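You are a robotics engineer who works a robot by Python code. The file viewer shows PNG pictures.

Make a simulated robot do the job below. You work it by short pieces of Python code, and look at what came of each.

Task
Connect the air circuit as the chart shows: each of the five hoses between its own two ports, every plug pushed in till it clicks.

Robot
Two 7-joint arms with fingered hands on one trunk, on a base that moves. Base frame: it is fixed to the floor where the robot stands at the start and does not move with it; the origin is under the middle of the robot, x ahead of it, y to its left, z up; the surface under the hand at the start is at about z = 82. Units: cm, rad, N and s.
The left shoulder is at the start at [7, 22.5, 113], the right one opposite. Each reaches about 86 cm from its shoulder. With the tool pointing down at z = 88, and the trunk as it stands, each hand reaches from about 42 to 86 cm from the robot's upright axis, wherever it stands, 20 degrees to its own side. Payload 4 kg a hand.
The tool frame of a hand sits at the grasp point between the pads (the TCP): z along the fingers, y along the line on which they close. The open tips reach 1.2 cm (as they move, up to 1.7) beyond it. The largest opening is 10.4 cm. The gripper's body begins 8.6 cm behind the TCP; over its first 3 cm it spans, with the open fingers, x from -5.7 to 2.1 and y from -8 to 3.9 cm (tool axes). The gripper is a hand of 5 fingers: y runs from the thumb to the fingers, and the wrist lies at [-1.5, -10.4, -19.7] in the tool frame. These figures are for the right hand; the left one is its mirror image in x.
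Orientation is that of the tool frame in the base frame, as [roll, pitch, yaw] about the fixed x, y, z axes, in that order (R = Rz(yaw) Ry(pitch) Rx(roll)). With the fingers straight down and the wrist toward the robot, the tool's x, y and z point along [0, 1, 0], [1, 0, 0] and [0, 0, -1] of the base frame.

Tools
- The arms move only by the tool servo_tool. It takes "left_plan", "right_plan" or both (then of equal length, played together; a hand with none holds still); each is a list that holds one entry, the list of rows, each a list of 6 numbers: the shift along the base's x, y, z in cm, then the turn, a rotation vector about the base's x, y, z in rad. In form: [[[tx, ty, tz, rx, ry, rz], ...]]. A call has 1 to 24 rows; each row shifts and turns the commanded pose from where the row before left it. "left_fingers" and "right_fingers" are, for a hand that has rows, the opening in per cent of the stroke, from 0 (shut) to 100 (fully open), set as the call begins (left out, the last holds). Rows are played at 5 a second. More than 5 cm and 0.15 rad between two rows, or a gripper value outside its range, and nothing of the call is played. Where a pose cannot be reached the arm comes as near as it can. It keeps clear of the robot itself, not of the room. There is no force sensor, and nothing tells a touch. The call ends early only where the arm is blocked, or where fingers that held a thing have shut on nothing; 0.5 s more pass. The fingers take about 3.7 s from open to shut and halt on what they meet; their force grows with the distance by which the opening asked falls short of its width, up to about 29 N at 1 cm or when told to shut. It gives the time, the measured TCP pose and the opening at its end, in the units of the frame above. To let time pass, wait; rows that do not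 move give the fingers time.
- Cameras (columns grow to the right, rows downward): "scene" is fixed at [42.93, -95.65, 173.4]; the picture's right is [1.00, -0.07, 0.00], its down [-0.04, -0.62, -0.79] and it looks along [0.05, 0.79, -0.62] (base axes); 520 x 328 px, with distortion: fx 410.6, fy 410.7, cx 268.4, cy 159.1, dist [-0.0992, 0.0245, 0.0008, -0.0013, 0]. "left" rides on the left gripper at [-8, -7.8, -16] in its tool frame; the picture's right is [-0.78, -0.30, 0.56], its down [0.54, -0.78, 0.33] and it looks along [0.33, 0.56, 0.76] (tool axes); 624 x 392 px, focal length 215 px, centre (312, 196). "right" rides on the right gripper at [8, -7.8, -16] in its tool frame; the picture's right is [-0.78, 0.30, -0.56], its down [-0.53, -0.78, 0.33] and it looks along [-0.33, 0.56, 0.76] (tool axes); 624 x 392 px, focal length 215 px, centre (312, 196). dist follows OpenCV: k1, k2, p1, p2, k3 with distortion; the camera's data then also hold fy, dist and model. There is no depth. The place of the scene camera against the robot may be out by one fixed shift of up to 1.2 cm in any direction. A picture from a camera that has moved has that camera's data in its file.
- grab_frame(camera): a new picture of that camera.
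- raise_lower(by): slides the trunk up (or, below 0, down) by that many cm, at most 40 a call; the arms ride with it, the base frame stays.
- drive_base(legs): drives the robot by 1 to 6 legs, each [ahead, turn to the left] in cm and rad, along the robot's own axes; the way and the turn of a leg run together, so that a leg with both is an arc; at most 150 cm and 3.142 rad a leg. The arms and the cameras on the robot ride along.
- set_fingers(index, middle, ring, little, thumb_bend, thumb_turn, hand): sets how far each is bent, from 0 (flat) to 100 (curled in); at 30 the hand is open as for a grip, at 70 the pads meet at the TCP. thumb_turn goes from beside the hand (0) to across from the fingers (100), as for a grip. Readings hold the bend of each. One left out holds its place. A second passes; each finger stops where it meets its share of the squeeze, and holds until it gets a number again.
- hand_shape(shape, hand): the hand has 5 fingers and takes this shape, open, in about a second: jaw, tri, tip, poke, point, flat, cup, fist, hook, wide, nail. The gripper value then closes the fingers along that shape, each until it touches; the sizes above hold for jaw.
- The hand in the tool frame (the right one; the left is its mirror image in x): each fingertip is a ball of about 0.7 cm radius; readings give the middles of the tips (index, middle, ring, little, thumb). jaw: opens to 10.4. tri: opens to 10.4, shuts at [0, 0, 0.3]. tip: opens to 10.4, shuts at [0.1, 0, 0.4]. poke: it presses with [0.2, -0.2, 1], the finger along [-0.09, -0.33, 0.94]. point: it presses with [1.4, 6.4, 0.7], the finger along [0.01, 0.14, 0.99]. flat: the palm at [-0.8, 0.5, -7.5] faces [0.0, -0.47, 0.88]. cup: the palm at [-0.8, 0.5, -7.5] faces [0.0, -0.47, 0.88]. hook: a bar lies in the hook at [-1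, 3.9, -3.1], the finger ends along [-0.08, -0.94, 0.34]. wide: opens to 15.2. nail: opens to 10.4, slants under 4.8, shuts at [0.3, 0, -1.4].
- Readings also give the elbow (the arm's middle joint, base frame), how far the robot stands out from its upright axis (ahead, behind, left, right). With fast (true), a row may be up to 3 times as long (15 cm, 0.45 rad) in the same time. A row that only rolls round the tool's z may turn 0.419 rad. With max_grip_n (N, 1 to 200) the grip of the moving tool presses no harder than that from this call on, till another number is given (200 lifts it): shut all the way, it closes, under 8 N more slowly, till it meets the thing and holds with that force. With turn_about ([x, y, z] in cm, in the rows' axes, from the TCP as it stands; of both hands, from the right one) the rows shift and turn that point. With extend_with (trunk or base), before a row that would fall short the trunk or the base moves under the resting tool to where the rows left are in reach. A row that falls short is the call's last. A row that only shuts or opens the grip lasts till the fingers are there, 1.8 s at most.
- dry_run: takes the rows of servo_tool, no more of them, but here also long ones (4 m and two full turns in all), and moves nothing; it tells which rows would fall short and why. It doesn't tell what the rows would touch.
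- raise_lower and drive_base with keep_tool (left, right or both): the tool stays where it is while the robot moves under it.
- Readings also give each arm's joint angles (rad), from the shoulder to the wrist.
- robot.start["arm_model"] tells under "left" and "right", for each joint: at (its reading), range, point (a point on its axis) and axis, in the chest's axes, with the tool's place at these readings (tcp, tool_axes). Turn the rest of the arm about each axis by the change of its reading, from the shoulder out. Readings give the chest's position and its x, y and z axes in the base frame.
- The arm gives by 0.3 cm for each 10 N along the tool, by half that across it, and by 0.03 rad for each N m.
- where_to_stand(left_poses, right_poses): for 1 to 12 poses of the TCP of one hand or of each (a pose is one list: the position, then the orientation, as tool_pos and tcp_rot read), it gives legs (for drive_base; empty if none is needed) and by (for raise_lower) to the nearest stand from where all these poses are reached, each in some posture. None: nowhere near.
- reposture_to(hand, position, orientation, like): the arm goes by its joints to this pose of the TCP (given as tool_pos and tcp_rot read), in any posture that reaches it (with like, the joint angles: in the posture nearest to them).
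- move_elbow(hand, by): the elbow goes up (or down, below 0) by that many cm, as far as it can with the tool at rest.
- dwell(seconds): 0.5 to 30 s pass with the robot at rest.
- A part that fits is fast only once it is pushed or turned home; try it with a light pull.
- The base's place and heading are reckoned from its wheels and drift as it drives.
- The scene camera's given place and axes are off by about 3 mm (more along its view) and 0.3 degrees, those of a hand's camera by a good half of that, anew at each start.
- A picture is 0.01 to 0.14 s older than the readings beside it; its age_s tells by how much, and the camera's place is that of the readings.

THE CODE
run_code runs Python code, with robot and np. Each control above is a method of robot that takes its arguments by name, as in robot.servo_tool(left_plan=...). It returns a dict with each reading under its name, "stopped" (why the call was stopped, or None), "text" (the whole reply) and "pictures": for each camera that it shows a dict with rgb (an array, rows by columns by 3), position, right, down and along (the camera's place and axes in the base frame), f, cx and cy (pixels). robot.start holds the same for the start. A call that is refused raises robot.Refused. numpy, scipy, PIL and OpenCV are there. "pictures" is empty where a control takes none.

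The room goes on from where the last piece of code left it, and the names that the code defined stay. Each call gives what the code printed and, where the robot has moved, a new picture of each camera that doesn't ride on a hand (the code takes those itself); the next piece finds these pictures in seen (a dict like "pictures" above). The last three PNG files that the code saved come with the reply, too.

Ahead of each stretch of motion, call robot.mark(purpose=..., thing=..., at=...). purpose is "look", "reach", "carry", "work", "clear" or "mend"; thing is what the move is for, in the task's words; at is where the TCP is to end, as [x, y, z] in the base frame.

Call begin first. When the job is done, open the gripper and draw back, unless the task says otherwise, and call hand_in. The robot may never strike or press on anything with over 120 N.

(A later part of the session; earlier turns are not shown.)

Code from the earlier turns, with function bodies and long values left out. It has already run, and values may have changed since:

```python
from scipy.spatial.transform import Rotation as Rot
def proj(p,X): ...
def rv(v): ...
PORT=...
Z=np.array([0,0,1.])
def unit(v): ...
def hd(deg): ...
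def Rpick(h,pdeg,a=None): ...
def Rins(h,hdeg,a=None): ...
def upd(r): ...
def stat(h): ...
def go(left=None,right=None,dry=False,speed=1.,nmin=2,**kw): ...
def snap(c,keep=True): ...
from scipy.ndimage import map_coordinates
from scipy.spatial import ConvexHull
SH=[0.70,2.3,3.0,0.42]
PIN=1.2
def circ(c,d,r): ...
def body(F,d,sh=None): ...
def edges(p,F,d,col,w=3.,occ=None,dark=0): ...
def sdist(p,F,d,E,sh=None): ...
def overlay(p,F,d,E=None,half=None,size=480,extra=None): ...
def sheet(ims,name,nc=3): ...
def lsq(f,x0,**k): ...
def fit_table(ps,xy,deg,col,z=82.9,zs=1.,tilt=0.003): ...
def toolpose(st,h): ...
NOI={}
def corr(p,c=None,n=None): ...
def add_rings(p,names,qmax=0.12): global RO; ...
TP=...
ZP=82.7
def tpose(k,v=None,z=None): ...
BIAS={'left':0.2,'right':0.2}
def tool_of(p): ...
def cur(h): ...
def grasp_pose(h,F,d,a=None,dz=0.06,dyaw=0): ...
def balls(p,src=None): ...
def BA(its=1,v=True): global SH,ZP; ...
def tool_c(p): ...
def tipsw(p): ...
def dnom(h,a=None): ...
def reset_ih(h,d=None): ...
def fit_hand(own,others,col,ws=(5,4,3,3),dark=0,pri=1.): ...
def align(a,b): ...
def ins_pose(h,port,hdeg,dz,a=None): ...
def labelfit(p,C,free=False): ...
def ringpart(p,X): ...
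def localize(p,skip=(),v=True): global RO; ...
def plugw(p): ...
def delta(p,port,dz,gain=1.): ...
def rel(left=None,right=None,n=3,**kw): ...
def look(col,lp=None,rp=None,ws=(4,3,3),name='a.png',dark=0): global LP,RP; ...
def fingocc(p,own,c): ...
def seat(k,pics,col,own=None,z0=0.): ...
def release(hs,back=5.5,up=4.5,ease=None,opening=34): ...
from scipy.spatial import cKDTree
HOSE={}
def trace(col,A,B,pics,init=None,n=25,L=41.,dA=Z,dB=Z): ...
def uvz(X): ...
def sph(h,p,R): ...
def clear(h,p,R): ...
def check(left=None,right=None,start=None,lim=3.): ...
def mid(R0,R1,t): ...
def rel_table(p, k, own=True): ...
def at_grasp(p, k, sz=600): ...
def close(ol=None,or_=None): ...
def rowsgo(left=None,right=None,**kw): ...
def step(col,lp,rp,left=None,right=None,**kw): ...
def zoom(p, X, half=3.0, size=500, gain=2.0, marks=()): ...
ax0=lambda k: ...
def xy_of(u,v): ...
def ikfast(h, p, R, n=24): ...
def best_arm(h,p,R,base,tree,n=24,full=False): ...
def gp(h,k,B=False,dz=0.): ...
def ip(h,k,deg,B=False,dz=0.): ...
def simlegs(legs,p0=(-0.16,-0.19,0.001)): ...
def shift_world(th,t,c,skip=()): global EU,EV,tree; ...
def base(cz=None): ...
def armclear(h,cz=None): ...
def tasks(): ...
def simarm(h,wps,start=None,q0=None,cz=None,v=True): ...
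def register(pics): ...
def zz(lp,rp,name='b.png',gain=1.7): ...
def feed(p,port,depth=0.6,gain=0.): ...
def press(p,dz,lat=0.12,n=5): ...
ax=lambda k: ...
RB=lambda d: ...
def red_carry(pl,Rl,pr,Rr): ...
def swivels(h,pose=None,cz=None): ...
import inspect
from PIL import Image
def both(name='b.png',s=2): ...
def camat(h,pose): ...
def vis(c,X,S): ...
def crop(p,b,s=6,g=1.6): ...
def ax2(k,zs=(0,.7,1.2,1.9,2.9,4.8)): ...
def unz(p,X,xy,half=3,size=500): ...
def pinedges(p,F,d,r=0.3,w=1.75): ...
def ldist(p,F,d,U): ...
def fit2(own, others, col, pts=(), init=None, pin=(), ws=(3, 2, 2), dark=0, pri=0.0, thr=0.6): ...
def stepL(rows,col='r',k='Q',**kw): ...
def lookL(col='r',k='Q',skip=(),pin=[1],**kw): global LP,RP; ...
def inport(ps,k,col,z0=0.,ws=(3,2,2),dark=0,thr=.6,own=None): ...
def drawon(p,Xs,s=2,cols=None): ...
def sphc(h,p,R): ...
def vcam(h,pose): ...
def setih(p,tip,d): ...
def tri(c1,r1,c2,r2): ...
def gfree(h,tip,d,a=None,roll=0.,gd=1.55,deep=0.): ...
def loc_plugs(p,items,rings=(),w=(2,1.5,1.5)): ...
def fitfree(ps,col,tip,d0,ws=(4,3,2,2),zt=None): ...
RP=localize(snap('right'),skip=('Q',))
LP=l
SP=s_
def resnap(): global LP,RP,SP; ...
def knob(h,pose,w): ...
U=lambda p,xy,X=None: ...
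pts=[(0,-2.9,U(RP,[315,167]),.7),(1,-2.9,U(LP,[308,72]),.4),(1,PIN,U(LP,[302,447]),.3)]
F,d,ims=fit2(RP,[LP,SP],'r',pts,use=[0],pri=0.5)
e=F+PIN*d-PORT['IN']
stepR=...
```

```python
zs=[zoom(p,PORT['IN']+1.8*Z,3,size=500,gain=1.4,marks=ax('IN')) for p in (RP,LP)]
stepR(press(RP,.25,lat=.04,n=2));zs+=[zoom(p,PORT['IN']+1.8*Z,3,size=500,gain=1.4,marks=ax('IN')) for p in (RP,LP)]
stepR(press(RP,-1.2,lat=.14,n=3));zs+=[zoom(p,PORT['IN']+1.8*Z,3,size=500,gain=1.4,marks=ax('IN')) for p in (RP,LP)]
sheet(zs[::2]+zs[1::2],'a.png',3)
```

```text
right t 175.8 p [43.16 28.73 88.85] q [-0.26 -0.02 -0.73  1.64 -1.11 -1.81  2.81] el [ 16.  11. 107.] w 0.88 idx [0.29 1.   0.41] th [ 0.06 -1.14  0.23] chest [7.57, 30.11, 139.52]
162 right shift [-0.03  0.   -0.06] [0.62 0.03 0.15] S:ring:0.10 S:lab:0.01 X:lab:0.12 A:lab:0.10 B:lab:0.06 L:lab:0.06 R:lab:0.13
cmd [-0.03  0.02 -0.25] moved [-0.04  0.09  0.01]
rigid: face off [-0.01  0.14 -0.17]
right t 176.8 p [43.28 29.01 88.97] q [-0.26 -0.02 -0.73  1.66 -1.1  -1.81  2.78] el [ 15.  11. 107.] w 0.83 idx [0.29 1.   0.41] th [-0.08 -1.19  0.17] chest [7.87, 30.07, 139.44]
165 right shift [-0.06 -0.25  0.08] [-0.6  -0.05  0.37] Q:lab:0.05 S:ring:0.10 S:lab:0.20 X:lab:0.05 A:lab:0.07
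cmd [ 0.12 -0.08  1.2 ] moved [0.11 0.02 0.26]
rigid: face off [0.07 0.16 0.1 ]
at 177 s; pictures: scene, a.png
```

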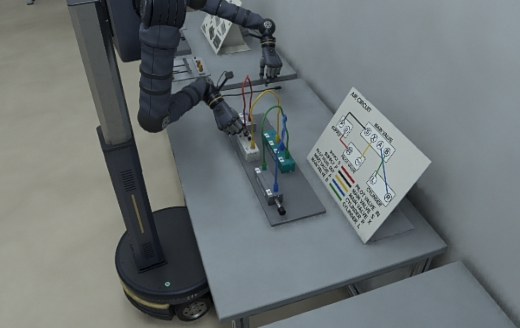

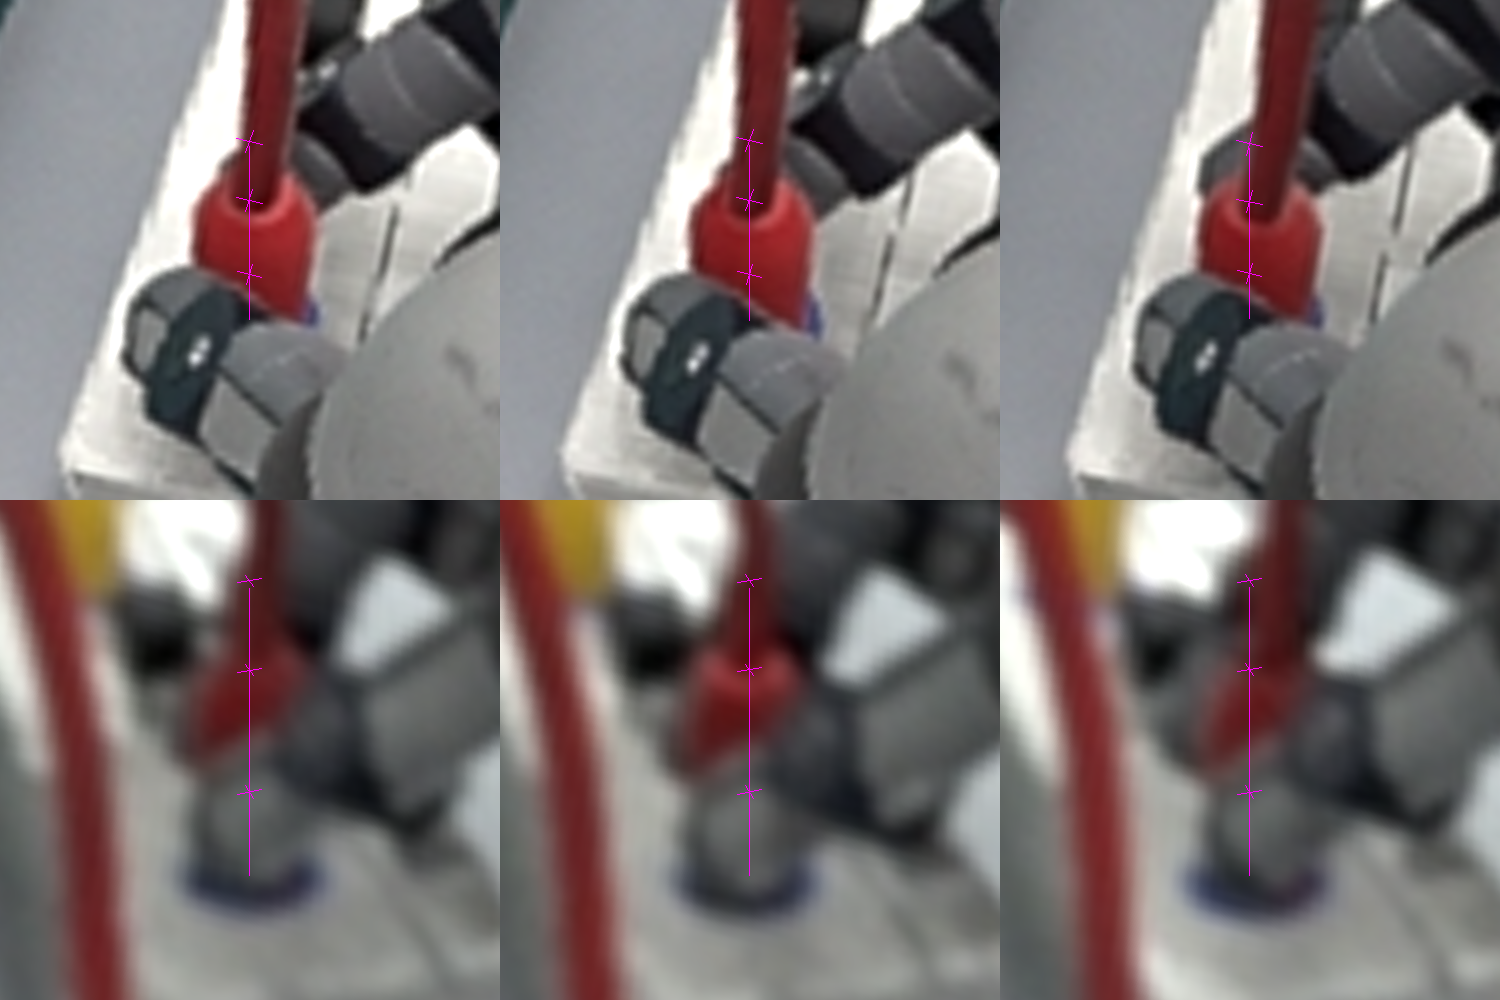

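```python
HOSE['r']=trace('r',PORT['Q']+3*Z,PORT['IN']+3*Z,[LP,RP,SP],L=40.5);tree=cKDTree(np.concatenate(list(HOSE.values())))
im=Image.new('RGB',(1248,784+656));im.paste(drawon(RP,[HOSE['r']]),(0,0));im.paste(drawon(SP,[HOSE['r']]),(0,784));im.save('b.png')
for cz in [139.4,136,133,130]:
    print(cz,'k2',best_arm('left',*gp('left','k2'),base(cz),tree,full=True))
    for h in [-130,-140,-150]: print('   S',h,best_arm('left',*ip('left','S',h),base(cz),tree,full=True))
for h in [-120,-130,-140,-150,-160]: print(h,{k:(round(v[0],1),v[1]) for k,v in clear('left',*ip('left','S',h)).items() if v[0]<5})
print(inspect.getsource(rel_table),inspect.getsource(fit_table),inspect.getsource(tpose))
```

```text
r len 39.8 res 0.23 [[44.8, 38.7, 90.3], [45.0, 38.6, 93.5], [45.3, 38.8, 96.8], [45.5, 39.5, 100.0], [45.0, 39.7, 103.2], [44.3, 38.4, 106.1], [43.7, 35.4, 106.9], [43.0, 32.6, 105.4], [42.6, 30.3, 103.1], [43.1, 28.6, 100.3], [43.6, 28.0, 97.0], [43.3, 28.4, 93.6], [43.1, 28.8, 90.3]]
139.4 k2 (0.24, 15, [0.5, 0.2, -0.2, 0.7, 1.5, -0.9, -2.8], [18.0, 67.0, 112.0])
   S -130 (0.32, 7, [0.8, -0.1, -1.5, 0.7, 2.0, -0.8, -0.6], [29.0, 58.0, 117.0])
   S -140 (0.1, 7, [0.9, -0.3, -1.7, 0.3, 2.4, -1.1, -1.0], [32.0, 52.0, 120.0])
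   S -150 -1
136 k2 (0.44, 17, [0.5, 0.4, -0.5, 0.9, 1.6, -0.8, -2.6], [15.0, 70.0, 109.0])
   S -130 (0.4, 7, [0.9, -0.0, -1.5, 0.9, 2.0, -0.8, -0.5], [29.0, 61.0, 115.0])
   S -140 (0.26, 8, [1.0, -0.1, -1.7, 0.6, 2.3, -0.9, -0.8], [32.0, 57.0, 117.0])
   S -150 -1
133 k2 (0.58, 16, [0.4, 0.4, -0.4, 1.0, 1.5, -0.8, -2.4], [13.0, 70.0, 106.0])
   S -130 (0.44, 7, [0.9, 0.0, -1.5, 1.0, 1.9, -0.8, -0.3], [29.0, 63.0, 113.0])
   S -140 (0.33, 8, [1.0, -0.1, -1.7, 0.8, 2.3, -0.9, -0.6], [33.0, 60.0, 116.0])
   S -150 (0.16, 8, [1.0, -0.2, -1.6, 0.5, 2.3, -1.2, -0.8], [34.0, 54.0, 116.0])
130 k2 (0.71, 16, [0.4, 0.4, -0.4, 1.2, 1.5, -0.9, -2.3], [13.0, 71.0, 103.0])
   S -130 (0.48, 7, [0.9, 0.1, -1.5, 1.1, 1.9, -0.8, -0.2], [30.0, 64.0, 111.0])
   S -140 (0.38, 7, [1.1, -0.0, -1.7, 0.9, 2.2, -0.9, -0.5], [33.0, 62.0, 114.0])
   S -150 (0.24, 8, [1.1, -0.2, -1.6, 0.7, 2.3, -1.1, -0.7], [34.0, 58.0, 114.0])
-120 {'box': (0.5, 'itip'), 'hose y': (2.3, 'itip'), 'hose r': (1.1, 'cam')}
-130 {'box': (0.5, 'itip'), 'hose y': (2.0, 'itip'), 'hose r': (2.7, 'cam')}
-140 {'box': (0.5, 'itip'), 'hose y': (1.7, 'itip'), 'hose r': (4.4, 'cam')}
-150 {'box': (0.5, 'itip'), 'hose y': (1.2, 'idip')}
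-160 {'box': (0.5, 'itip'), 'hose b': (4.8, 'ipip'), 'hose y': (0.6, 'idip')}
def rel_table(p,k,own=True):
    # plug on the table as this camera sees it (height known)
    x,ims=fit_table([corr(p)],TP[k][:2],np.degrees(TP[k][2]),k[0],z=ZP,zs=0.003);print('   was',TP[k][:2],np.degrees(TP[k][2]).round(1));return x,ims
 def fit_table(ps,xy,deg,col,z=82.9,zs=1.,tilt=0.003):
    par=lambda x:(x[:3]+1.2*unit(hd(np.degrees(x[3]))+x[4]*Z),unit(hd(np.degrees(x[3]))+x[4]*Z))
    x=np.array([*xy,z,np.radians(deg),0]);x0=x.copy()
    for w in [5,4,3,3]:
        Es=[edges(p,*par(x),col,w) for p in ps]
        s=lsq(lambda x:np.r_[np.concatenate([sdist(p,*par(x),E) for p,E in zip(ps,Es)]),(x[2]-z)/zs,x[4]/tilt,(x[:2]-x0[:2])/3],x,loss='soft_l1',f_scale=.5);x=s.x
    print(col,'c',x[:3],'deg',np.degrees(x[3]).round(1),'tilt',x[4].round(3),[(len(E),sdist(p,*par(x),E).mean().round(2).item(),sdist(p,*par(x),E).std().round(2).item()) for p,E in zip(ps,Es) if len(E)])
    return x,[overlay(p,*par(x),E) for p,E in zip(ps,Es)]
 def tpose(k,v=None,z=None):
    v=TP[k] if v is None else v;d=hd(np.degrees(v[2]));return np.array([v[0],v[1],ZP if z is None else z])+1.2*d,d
at 177 s; pictures: b.png
```

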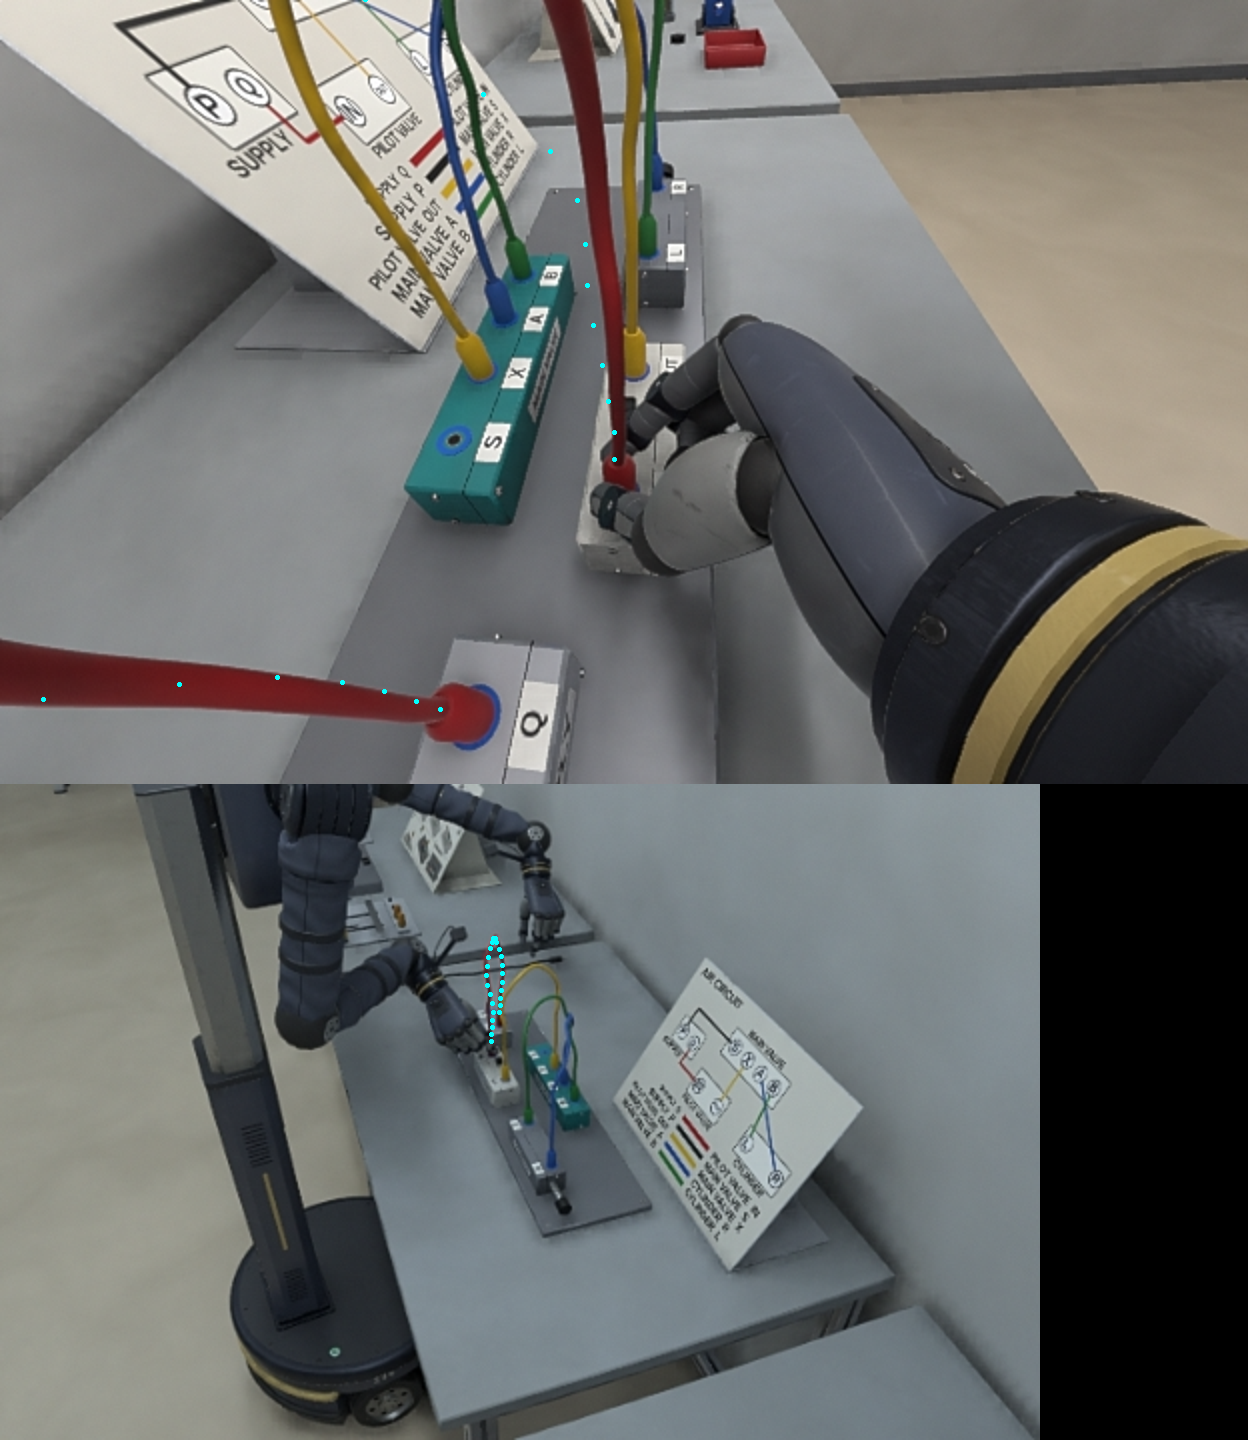

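```python
LPOS=[ip('left','S',-138),ip('left','P',-55),ip('left','P',-75)]+[gfree('left',np.array([x,y,82.3]),unit(hd(p)-.5*Z)) for x,y,p in [(32,53,145),(29,50,155),(35,55,130)]]
LS=[sph('left',*x) for x in LPOS]
HS_=np.concatenate([np.r_[X,(X[1:]+X[:-1])/2] for X in HOSE.values()]);PL=np.array([PORT[k]+z*Z for k in ['Q','IN','OUT','X','A','B','L','R'] for z in (.5,1.2,1.9,2.5)])
OCC=(np.r_[HS_,PL,[(PORT['IN']+PORT['OUT'])/2+1.15*Z]],np.r_[np.full(len(HS_),.35),np.full(len(PL),.75),.8])
def visn(c,X,S):
    a,r=S;u=unit(c-X);t=np.clip((a-X)@u,0,np.linalg.norm(c-X)-5);return (np.linalg.norm(a-X-t[:,None]*u,axis=1)-r).min()
p0,R0=cur('right');res=[]
TG=[PORT['S']+.3*Z,PORT['S']+4*Z,PORT['P']+.3*Z,PORT['P']+4*Z,np.array([33,52,84.])]
for yd in range(-60,100,15):
  for a in (-15,0,15,30,45):
    for pit in (-10,10,25):
      R=Rpick('right',yd-90,np.radians(a));R=R@rv([np.radians(-pit),0,0])
      for x in (28,31,34,37):
        for y in (4,8,12,16,20,24):
          p=np.array([x,y,88.]);q=vcam('right',(p,R));c=q['position']
          if ((np.array(TG)-c)@q['along']).min()<3: continue
          uv=proj(q,np.array(TG));ok=(uv[:,0]>25)&(uv[:,0]<600)&(uv[:,1]>20)&(uv[:,1]<372)
          if not ok[:4].all(): continue
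          S=sph('right',p,R)
          if min(visn(c,X,S) for X in TG[:4])<1.5 or min(visn(c,X,OCC) for X in TG[:4])<1.0: continue
          cl=min(v[0] for v in clear('right',p,R).values());cl2=min((np.linalg.norm(S[0][:,None]-b,axis=2)-S[1][:,None]-rb).min() for b,rb in LS)
          if cl<3.5 or cl2<5: continue
          res.append((round(np.degrees(Rot.from_matrix(R@R0.T).magnitude())),yd,a,pit,x,y,c.round(0).tolist(),bool(ok[4]),round(cl,1),round(cl2,1),[round(float(q['f']/((X-c)@q['along'])),1) for X in TG[::2]],uv[::2].round(0).tolist()))
res.sort();print(len(res))
n=0
for r in res:
    if not r[7]: continue
    R=Rpick('right',r[1]-90,np.radians(r[2]))@rv([np.radians(-r[3]),0,0]);b=best_arm('right',[r[4],r[5],88],R,base(134),tree,full=True)
    if b!=-1 and b[0]>.15: print(r,b);n+=1
    if n>22: break
```

```text
98
(93, 15, -15, 25, 28, 16, [13.0, 17.0, 101.0], True, 3.8, np.float64(18.0), [5.3, 6.5, 8.2], [[284.0, 123.0], [179.0, 88.0], [48.0, 86.0]]) (0.41, 5, [-0.4, 1.0, -1.5, 2.1, -1.5, -1.5, 2.4], [27.0, -16.0, 116.0])
(93, 15, -15, 25, 31, 20, [16.0, 21.0, 101.0], True, 3.8, np.float64(13.7), [5.6, 7.1, 9.1], [[298.0, 137.0], [186.0, 102.0], [43.0, 104.0]]) (0.37, 7, [-0.2, 1.0, -1.6, 2.1, -1.3, -1.5, 2.3], [30.0, -13.0, 114.0])
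(98, 15, -15, 10, 28, 16, [17.0, 17.0, 104.0], True, 4.4, np.float64(17.5), [5.8, 6.9, 8.1], [[308.0, 92.0], [196.0, 52.0], [74.0, 55.0]]) (0.23, 5, [0.2, 1.1, -2.0, 2.3, -1.1, -1.5, 2.3], [35.0, -14.0, 118.0])
(98, 15, -15, 10, 31, 16, [20.0, 17.0, 104.0], True, 4.4, np.float64(16.6), [6.1, 7.4, 8.8], [[299.0, 96.0], [178.0, 54.0], [42.0, 58.0]]) (0.22, 5, [0.2, 1.2, -2.0, 2.3, -1.1, -1.4, 2.4], [36.0, -15.0, 120.0])
(98, 15, -15, 10, 31, 20, [20.0, 21.0, 104.0], True, 4.4, np.float64(13.0), [6.2, 7.5, 8.8], [[320.0, 110.0], [203.0, 71.0], [70.0, 77.0]]) (0.2, 7, [0.3, 1.0, -2.1, 2.3, -0.9, -1.5, 2.3], [38.0, -11.0, 116.0])
(98, 15, -15, 10, 34, 20, [23.0, 21.0, 104.0], True, 4.2, np.float64(12.2), [6.6, 8.1, 9.7], [[312.0, 116.0], [184.0, 75.0], [35.0, 83.0]]) (0.2, 9, [0.4, 1.1, -2.1, 2.3, -0.9, -1.4, 2.3], [39.0, -12.0, 118.0])
(107, 30, -15, 25, 28, 4, [14.0, 1.0, 101.0], True, 3.8, np.float64(28.5), [4.7, 5.2, 5.9], [[275.0, 108.0], [189.0, 70.0], [97.0, 59.0]]) (0.26, 2, [0.1, 1.3, -2.2, 1.9, -1.6, -1.6, 2.7], [35.0, -17.0, 123.0])
(107, 30, -15, 25, 28, 8, [14.0, 5.0, 101.0], True, 3.8, np.float64(24.7), [4.8, 5.3, 6.0], [[289.0, 118.0], [203.0, 80.0], [110.0, 70.0]]) (0.36, 3, [-0.4, 1.3, -1.5, 2.0, -1.7, -1.3, 2.6], [31.0, -19.0, 124.0])
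(107, 30, -15, 25, 28, 12, [14.0, 9.0, 101.0], True, 3.8, np.float64(21.0), [4.9, 5.5, 6.2], [[304.0, 128.0], [217.0, 90.0], [123.0, 81.0]]) (0.46, 4, [-0.2, 1.2, -1.8, 2.1, -1.6, -1.4, 2.5], [32.0, -17.0, 121.0])
(107, 30, -15, 25, 28, 16, [14.0, 13.0, 101.0], True, 3.8, np.float64(17.3), [5.0, 5.6, 6.4], [[319.0, 138.0], [232.0, 100.0], [138.0, 93.0]]) (0.41, 4, [-0.0, 1.1, -1.9, 2.1, -1.5, -1.4, 2.4], [33.0, -15.0, 118.0])
(107, 30, -15, 25, 28, 20, [14.0, 17.0, 101.0], True, 3.8, np.float64(13.7), [5.1, 5.7, 6.5], [[335.0, 149.0], [248.0, 111.0], [153.0, 105.0]]) (0.38, 5, [0.1, 1.0, -2.0, 2.1, -1.4, -1.5, 2.3], [34.0, -13.0, 115.0])
(107, 30, -15, 25, 31, 4, [17.0, 1.0, 101.0], True, 3.8, np.float64(28.0), [5.0, 5.5, 6.3], [[265.0, 108.0], [173.0, 67.0], [72.0, 55.0]]) (0.22, 2, [0.3, 1.3, -2.3, 1.9, -1.6, -1.5, 2.8], [36.0, -17.0, 125.0])
(107, 30, -15, 25, 31, 8, [17.0, 5.0, 101.0], True, 3.8, np.float64(24.1), [5.1, 5.7, 6.5], [[280.0, 118.0], [187.0, 77.0], [85.0, 67.0]]) (0.33, 3, [-0.4, 1.3, -1.5, 2.0, -1.7, -1.3, 2.7], [32.0, -19.0, 125.0])
(107, 30, -15, 25, 31, 12, [17.0, 9.0, 101.0], True, 3.8, np.float64(20.3), [5.2, 5.8, 6.6], [[296.0, 128.0], [202.0, 88.0], [99.0, 79.0]]) (0.44, 4, [-0.1, 1.3, -1.7, 2.1, -1.6, -1.3, 2.5], [33.0, -17.0, 122.0])
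(107, 30, -15, 25, 31, 16, [17.0, 13.0, 101.0], True, 3.8, np.float64(16.6), [5.3, 6.0, 6.8], [[312.0, 139.0], [218.0, 99.0], [114.0, 91.0]]) (0.39, 5, [0.1, 1.2, -1.9, 2.1, -1.5, -1.3, 2.4], [34.0, -16.0, 120.0])
(107, 30, -15, 25, 31, 20, [17.0, 17.0, 101.0], True, 3.8, np.float64(13.0), [5.5, 6.1, 7.1], [[329.0, 151.0], [234.0, 111.0], [130.0, 105.0]]) (0.36, 6, [0.2, 1.1, -2.0, 2.1, -1.3, -1.4, 2.3], [36.0, -13.0, 117.0])
(107, 30, -15, 25, 34, 8, [20.0, 5.0, 101.0], True, 3.8, np.float64(23.6), [5.4, 6.1, 7.0], [[270.0, 118.0], [170.0, 75.0], [57.0, 63.0]]) (0.29, 4, [-0.3, 1.4, -1.5, 2.0, -1.6, -1.2, 2.7], [33.0, -19.0, 126.0])
(107, 30, -15, 25, 34, 12, [20.0, 9.0, 101.0], True, 3.8, np.float64(19.6), [5.5, 6.2, 7.2], [[286.0, 129.0], [185.0, 86.0], [71.0, 76.0]]) (0.42, 5, [-0.0, 1.3, -1.7, 2.1, -1.5, -1.2, 2.6], [34.0, -17.0, 124.0])
(107, 30, -15, 25, 34, 16, [20.0, 13.0, 101.0], True, 3.8, np.float64(15.8), [5.7, 6.4, 7.4], [[303.0, 141.0], [201.0, 98.0], [87.0, 89.0]]) (0.38, 6, [0.1, 1.2, -1.9, 2.1, -1.4, -1.3, 2.5], [35.0, -16.0, 121.0])
(107, 30, -15, 25, 34, 20, [20.0, 17.0, 101.0], True, 3.8, np.float64(12.0), [5.8, 6.6, 7.7], [[321.0, 153.0], [219.0, 111.0], [103.0, 104.0]]) (0.35, 9, [0.3, 1.1, -2.0, 2.2, -1.3, -1.3, 2.3], [37.0, -13.0, 118.0])
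(107, 30, -15, 25, 37, 12, [23.0, 9.0, 101.0], True, 3.8, np.float64(18.7), [5.9, 6.7, 7.8], [[276.0, 130.0], [166.0, 84.0], [39.0, 72.0]]) (0.39, 6, [0.0, 1.3, -1.7, 2.1, -1.5, -1.2, 2.6], [35.0, -17.0, 125.0])
(112, 30, 0, 25, 28, 16, [12.0, 16.0, 99.0], True, 3.7, np.float64(16.2), [5.0, 5.9, 7.2], [[318.0, 139.0], [240.0, 77.0], [136.0, 38.0]]) (0.37, 5, [0.0, 1.0, -2.0, 2.1, -1.4, -1.6, 2.0], [33.0, -14.0, 116.0])
(112, 30, 0, 25, 28, 20, [12.0, 20.0, 99.0], True, 3.7, np.float64(12.7), [5.1, 6.0, 7.3], [[331.0, 153.0], [254.0, 93.0], [153.0, 58.0]]) (0.36, 6, [-0.2, 1.0, -1.6, 2.2, -1.4, -1.4, 1.9], [29.0, -14.0, 114.0])
at 177 s; pictures: none, as the robot has not moved
```

```python
b=unit(np.r_[-R0[:2,2],0]);SR0=(p0+4*b+4*Z,R0)
GL=gp('left','k2');HK=(GL[0]+10.5*Z,GL[1])
for yd,a,pit,x,y in [(25,-8,12,35,21),(25,0,8,35,21),(30,0,0,34,21),(25,-15,15,35,21),(35,10,5,35,22)]:
    R=Rpick('right',yd-90,np.radians(a))@rv([np.radians(-pit),0,0]);PK=(np.array([x,y,93.]),R);q=vcam('right',(PK[0]-5*Z,R));c=q['position']
    W=[(np.array([36.,25,94]),mid(R0,R,.3)),PK]
    print(yd,a,pit,c.round(0),proj(q,np.array(TG)).round(0).tolist(),[round(visn(c,X,OCC),1) for X in TG],[round(visn(c,X,sph('right',PK[0]-5*Z,R)),1) for X in TG],[round(visn(c,TG[i],sphc('left',*LPOS[j])),1) for i,j in [(1,0),(3,1),(3,2)]])
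    check(None,W,start={'right':SR0},lim=4);simarm('right',[SR0]+W)
simarm('left',[HK]);check([HK],None)
```

```text
25 -8 12 [ 23.  22. 103.] [[332.0, 134.0], [346.0, 115.0], [218.0, 72.0], [224.0, 41.0], [75.0, 50.0]] [np.float64(1.4), np.float64(1.1), np.float64(3.6), np.float64(4.1), np.float64(14.7)] [np.float64(2.6), np.float64(3.0), np.float64(4.4), np.float64(4.3), np.float64(4.1)] [np.float64(1.7), np.float64(1.4), np.float64(1.7)]
clear: right hose r 2.8 itip @0.00
right arm-hose 16.2 @0.00 el [ 16.  11. 107.] | end el [ 30. -16. 123.] q [-0.3   1.09 -1.2   2.3  -0.92 -1.08  1.84] | min elbow z 107 margin 0.13 err 0.000
25 0 8 [ 23.  24. 103.] [[337.0, 128.0], [355.0, 111.0], [226.0, 45.0], [238.0, 12.0], [63.0, -5.0]] [np.float64(0.8), np.float64(0.5), np.float64(3.7), np.float64(4.2), np.float64(14.9)] [np.float64(2.6), np.float64(3.0), np.float64(4.3), np.float64(4.3), np.float64(4.0)] [np.float64(1.7), np.float64(1.3), np.float64(1.7)]
clear: right hose r 2.8 itip @0.00
right arm-hose 16.2 @0.00 el [ 16.  11. 107.] | end el [ 29. -15. 121.] q [-0.27  1.02 -1.19  2.35 -0.76 -1.21  1.58] | min elbow z 107 margin 0.13 err 0.000
30 0 0 [ 23.  24. 104.] [[362.0, 123.0], [382.0, 107.0], [258.0, 32.0], [271.0, 0.0], [115.0, -18.0]] [np.float64(0.7), np.float64(0.4), np.float64(3.7), np.float64(4.2), np.float64(14.7)] [np.float64(2.2), np.float64(2.9), np.float64(4.4), np.float64(4.3), np.float64(4.1)] [np.float64(1.7), np.float64(1.4), np.float64(1.7)]
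clear: right hose r 2.8 itip @0.00
right arm-hose 16.2 @0.00 el [ 16.  11. 107.] | end el [ 31. -15. 122.] q [-0.21  1.05 -1.18  2.4  -0.52 -1.18  1.43] | min elbow z 107 margin 0.11 err 0.000
25 -15 15 [ 23.  20. 103.] [[328.0, 138.0], [339.0, 118.0], [213.0, 93.0], [216.0, 64.0], [85.0, 90.0]] [np.float64(2.0), np.float64(1.6), np.float64(3.5), np.float64(4.0), np.float64(14.5)] [np.float64(2.6), np.float64(3.1), np.float64(4.4), np.float64(4.4), np.float64(4.1)] [np.float64(1.7), np.float64(1.4), np.float64(1.7)]
clear: right hose r 2.8 itip @0.00
right arm-hose 16.2 @0.00 el [ 16.  11. 107.] | end el [ 30. -17. 124.] q [-0.32  1.13 -1.21  2.25 -1.07 -0.99  2.09] | min elbow z 107 margin 0.13 err 0.000
35 10 5 [ 21.  25. 102.] [[357.0, 147.0], [379.0, 135.0], [275.0, 42.0], [295.0, 16.0], [133.0, -46.0]] [np.float64(0.3), np.float64(-0.0), np.float64(3.8), np.float64(4.3), np.float64(15.3)] [np.float64(1.0), np.float64(1.3), np.float64(4.4), np.float64(4.3), np.float64(4.0)] [np.float64(1.7), np.float64(1.2), np.float64(1.6)]
clear: right hose r 2.8 itip @0.00
right arm-hose 16.2 @0.00 el [ 16.  11. 107.] | end el [ 29. -13. 119.] q [-0.19  0.95 -1.23  2.36 -0.67 -1.29  1.26] | min elbow z 107 margin 0.13 err 0.000
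left arm-hose 33.8 @0.00 el [ 24.  75. 123.] | end el [ 13.  78. 119.] q [ 0.65  0.69 -1.02  1.2   2.   -0.53 -2.34] | min elbow z 119 margin 0.67 err 0.000
clear:
at 177 s; pictures: none, as the robot has not moved
```

```python
R=Rpick('right',25-90,np.radians(-13))@rv([np.radians(-14),0,0]);PK=(np.array([35,21,93.]),R)
robot.mark(purpose='clear',thing='red plug in pilot valve IN',at=[float(x) for x in SR0[0]])
rows=[[0,0.05,-.12]]*2+[[0,0.05,0],[0,0,0]]+[(b*4+Z*4)*w for w in [.1,.2,.27,.27,.16]]
rowsgo(None,[np.array(r,float) for r in rows],right_fingers=25)
RP=localize(snap('right'),skip=('Q','IN'));l=snap('left');NOI[l['id']]=NOI[LP['id']];LP=l
ims=inport([RP,LP],'IN','r')+inport([RP,LP],'Q','r');sheet(ims,'a.png',4)
robot.mark(purpose='reach',thing='black hose, far plug',at=[float(x) for x in GL[0]])
go([HK],[(np.array([36.,25,94]),mid(R0,R,.3)),PK])
upd(robot.raise_lower(by=-5));stat('left');stat('right')
LP=snap('left');RP=localize(snap('right'),skip=('Q','IN'));both()
```

```text
right t 179.0 p [39.13 28.91 93.04] q [-0.35 -0.03 -0.81  1.8  -1.2  -1.9   2.73] el [ 13.  10. 108.] w 2.62 idx [0.05 2.01 0.36] th [-0.05 -2.12  0.25] chest [7.58, 30.01, 139.47]
168 right shift [ 0.01 -0.06 -0.03] [-0.66  0.45  1.12] Q:lab:0.06 S:ring:0.12 S:lab:0.04 X:lab:0.04 A:lab:0.16 L:lab:0.09 R:lab:0.07
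IN r face z -0.27 +- 0.06 tilt [1.3 0.5] xy [-0.04 -0.01] [45, 38]
Q r face z -0.07 +- 0.04 tilt [ 1.  -0.3] xy [0.09 0.01] [65, 45]
left err [-0.02  0.34 -0.11] [-0.001, 0.001, -0.005]
left t 182.7 p [57.66 72.91 93.39] q [ 0.64  0.69 -1.01  1.2   1.99 -0.54 -2.34] el [ 13.  78. 119.] w 3.22 idx [0.   2.3  0.39] th [-0.08 -2.43  0.31] chest [7.6, 30.0, 139.5]
right err [0.09 0.12 0.02] [-0.001, -0.004, 0.001]
right t 182.7 p [35.09 21.12 93.02] q [-0.42  1.1  -1.09  2.27 -1.04 -0.97  1.99] el [ 28. -17. 124.] w 2.62 idx [0.05 2.01 0.36] th [-0.05 -2.12  0.25] chest [7.6, 30.0, 139.5]
left t 183.9 p [57.62 72.9  88.46] q [ 0.65  0.69 -1.02  1.2   2.01 -0.53 -2.35] el [ 13.  78. 114.] w 3.22 idx [0.   2.3  0.39] th [-0.08 -2.43  0.31] chest [7.66, 30.02, 134.53]
right t 183.9 p [35.01 21.15 88.07] q [-0.4   1.1  -1.11  2.27 -1.04 -0.98  2.  ] el [ 29. -16. 119.] w 2.62 idx [0.05 2.01 0.36] th [-0.05 -2.12  0.25] chest [7.66, 30.02, 134.53]
171 right shift [ 0.05 -0.06 -0.02] [ 0.43 -0.31 -0.56] P:part21:0.04 P:lab:0.10 S:lab:0.07
at 184 s; pictures: scene, a.png, b.png
```

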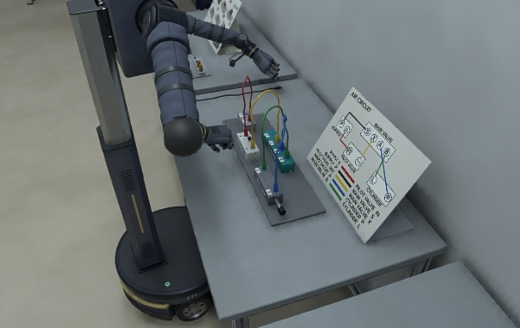

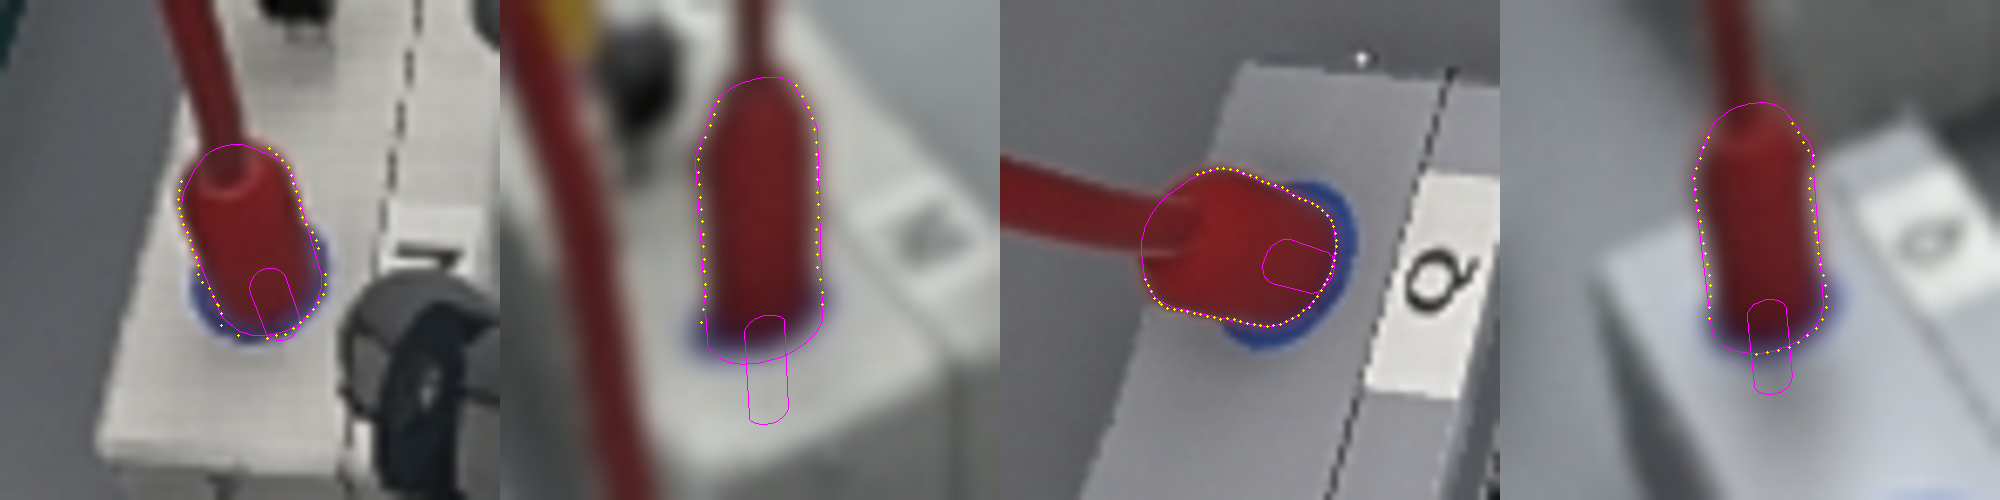

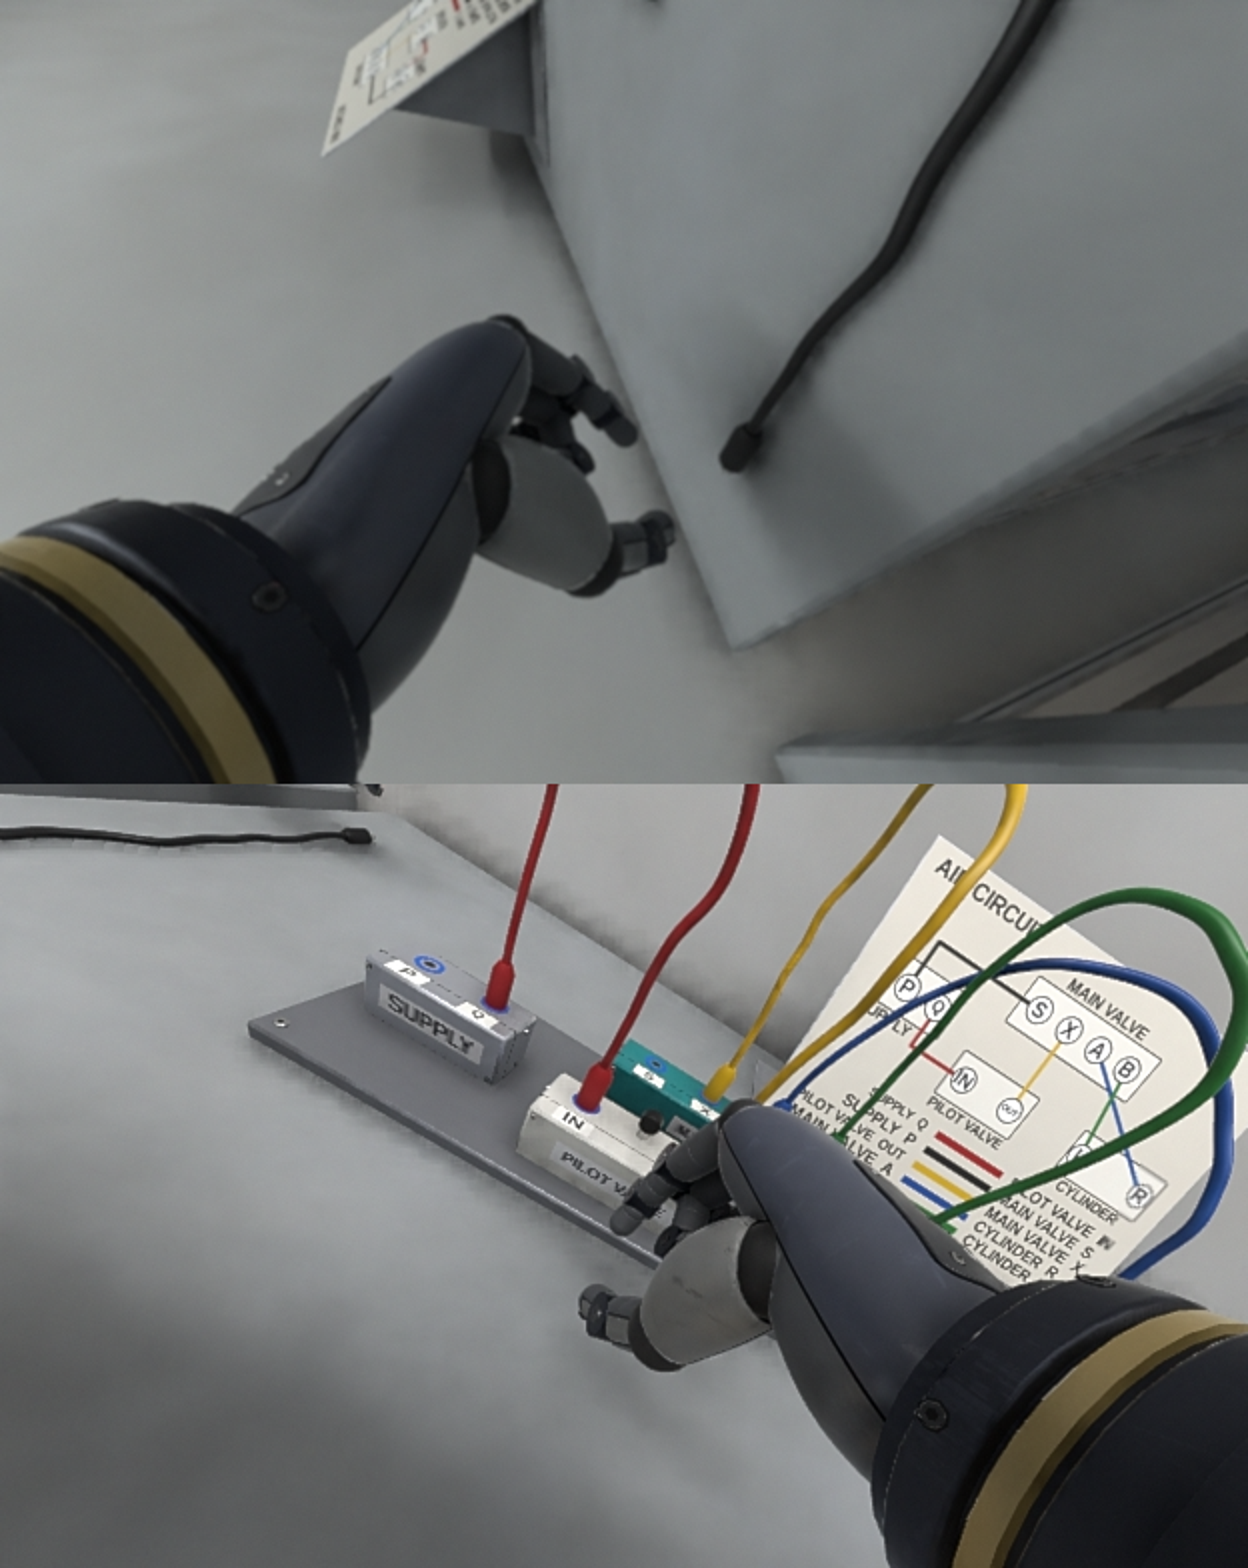

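```python
i0=inport([RP],'IN','r')+inport([RP],'Q','r')
edges0=edges
def edges(p,F,d,col,w=3.,occ=None,dark=0):
    if col!='k': return edges0(p,F,d,col,w,occ,dark)
    uv=proj(p,body(F,d));hv=uv[ConvexHull(uv).vertices];hv=np.r_[hv,hv[:1]]
    L=np.r_[0,np.cumsum(np.linalg.norm(np.diff(hv,axis=0),axis=1))];out=[];img=p['rgb'].astype(float)@[.3,.59,.11];H,W=img.shape[:2]
    rear=proj(p,F-(SH[2]+.25)*d)[0];sc=np.linalg.norm(proj(p,circ(F-SH[2]*d,d,1))-proj(p,F-SH[2]*d),axis=1).max()
    for s in np.arange(0,L[-1],1.):
        i=min(np.searchsorted(L,s,'right')-1,len(hv)-2);t=unit(hv[i+1]-hv[i]);x=hv[i]+t*(s-L[i]);n=np.array([t[1],-t[0]])
        if np.linalg.norm(x-rear)<0.5*sc or (occ is not None and occ(x)): continue
        o=np.arange(-w,w+.01,.125);X=x+o[:,None]*n
        if X.min()<0 or X[:,0].max()>W-1 or X[:,1].max()>H-1: continue
        c=map_coordinates(img,[X[:,1],X[:,0]],order=1);g=gaussian_filter1d(c,4,order=1,mode='nearest')*8;j=g.argmax()
        if not 3<j<len(o)-4 or g[j]<KG or c[max(0,j-12):j].min()>KD: continue
        out.append(np.r_[X[j],n])
    return np.array(out).reshape(-1,4)
from scipy.ndimage import gaussian_filter1d
KG,KD=9,55
x,ims=rel_table(LP,'k2');x2,im2=fit_table([corr(RP)],TP['k2'][:2],14,'k',z=ZP,zs=.003)
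sheet([Image.fromarray(np.clip(np.array(i)*1.8,0,255).astype(np.uint8)) for i in ims+im2]+[i.resize((480,480)) for i in i0],'a.png',4)
```

```text
IN r face z -0.14 +- 0.08 tilt [-2.8 -0.5] xy [-0.01  0.01] [57]
Q r face z 0.03 +- 0.06 tilt [0.7 0.8] xy [0.   0.01] [57]
k c [58.2  72.74 82.76] deg 12.1 tilt -0.0 [(42, -0.07, 0.17)]
   was [58.23 72.7 ] 13.9
k c [58.31 72.73 82.76] deg 15.5 tilt -0.0 [(34, -0.1, 0.11)]
at 184 s; pictures: a.png
```

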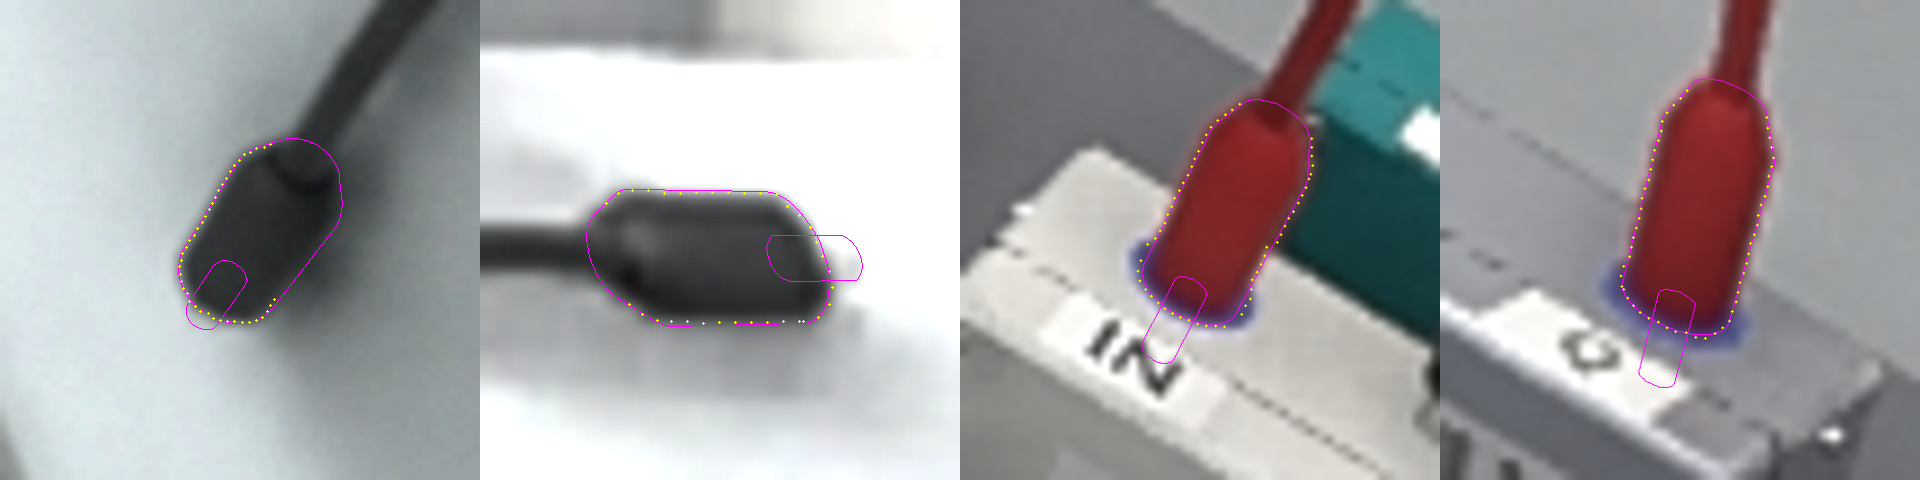

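```python
TP['k2']=np.array([58.22,72.73,np.radians(13.)]);BIAS.update(left=-0.08,right=-0.08)
GL=gp('left','k2',False,0.0);GL=(GL[0]-0.08*hd(13.),GL[1]);print(GL[0])
go([GL],None,nmin=6)
LP=snap('left');r=snap('right');NOI[r['id']]=NOI[RP['id']];RP=r
ol,im=at_grasp(LP,'k2');F,d=tpose('k2')
br=lambda i,g=1.8:Image.fromarray(np.clip(np.array(i)*g,0,255).astype(np.uint8))
sheet([br(im),br(overlay(corr(RP),F,d,None,extra=[circ(q,unit(q-RP['position']),.7) for q in tipsw(LP)],size=600,half=28),1.3)],'a.png',2)
print(tipsw(LP))
```

```text
[57.59 72.58 83.  ]
left err [ 0.17  0.05 -0.04] [-0.003, -0.001, 0.001]
left t 185.3 p [57.76 72.63 82.97] q [ 0.58  0.56 -0.91  0.98  2.06 -0.61 -2.58] el [ 15.  75. 111.] w 3.21 idx [0.   2.3  0.39] th [ 0.01 -2.49  0.34] chest [7.64, 30.0, 134.53]
left plug minus pinch [-0.09  0.05 -0.07] 41
(array([58.57, 70.46, 82.71]), array([57.45, 75.12, 82.74]))
at 185 s; pictures: scene, a.png
```

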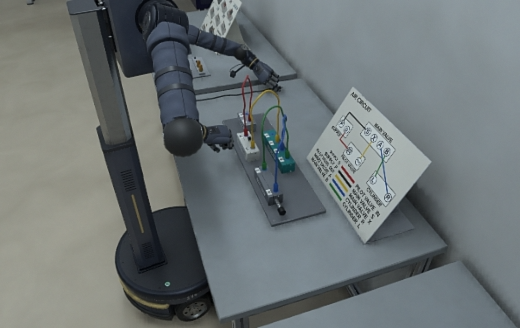

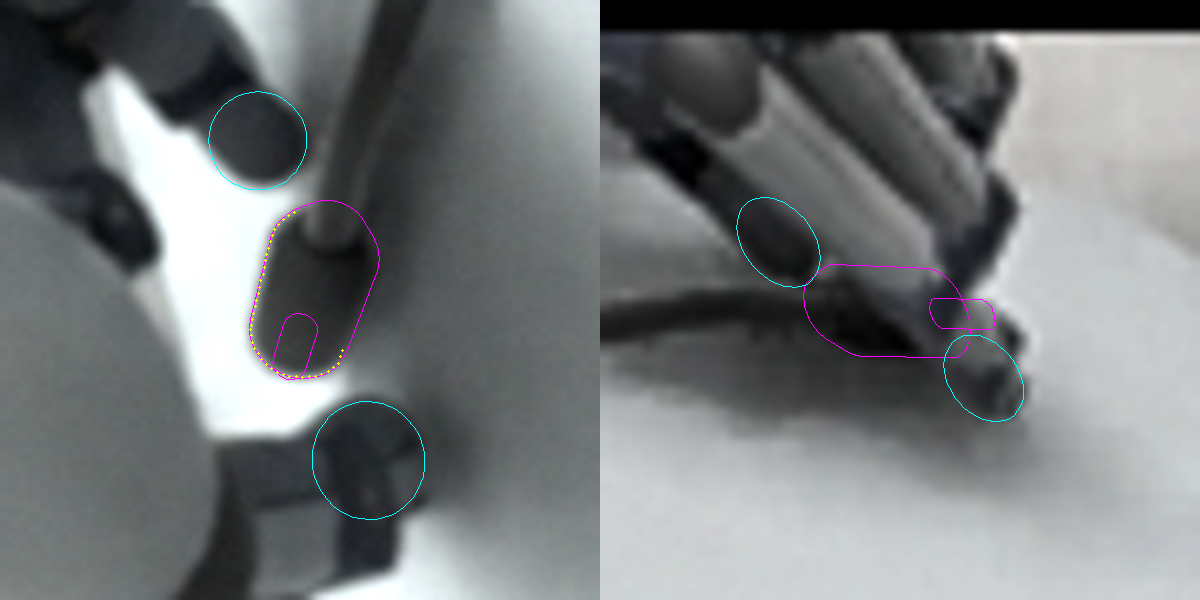

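```python
close(np.array([-0.16,0.02,-0.02]),None)
LP=snap('left');r=snap('right');NOI[r['id']]=NOI[RP['id']];RP=r;F,d=plugw(LP)
sheet([br(overlay(corr(LP),F,d,None,extra=[circ(q,unit(q-LP['position']),.7) for q in tipsw(LP)],size=600,half=45)),br(overlay(corr(RP),F,d,None,size=600,half=28),1.3)],'a.png',2)
pl,Rl=cur('left');UL=Rins('left',193);IS=ip('left','S',-137)
for WL in [[(pl+[-0.3,-1.5,4.5],mid(Rl,UL,.06)),(np.array([57,60,95.]),mid(Rl,UL,.45)),(np.array([55.5,46,98.]),Rins('left',-148,np.radians(68))),(np.array([54,35,97.]),Rins('left',-139,np.radians(54))),(IS[0]+[0,.5,4.5],IS[1])]]:
    check(WL,None,lim=5);simarm('left',WL+[IS]);go(WL,None,dry=True)
```

```text
left t 186.8 p [57.59 72.55 83.04] q [ 0.58  0.56 -0.91  0.98  2.06 -0.61 -2.58] el [ 14.  75. 111.] w 0.89 idx [-0.07  1.02  0.41] th [-0.04 -1.34  0.29] chest [7.64, 30.0, 134.53]
clear: left table -0.1 ttip @0.00; left hose y 2.2 itip @1.00
left arm-hose 11.2 @1.00 el [ 30.  59. 114.] | end el [ 30.  59. 114.] q [ 0.89 -0.06 -1.44  0.8   1.97 -0.93 -0.56] | min elbow z 111 margin 0.34 err 0.000
17 every row is in reach
left fingertips at the last pose, as now bent (base frame): [[53.2, 28.3, 93.1], [55.5, 32.3, 96.4], [56.5, 33.7, 96.0], [57.3, 34.6, 95.7], [51.7, 30.1, 93.1]]
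at 187 s; pictures: scene, a.png
```

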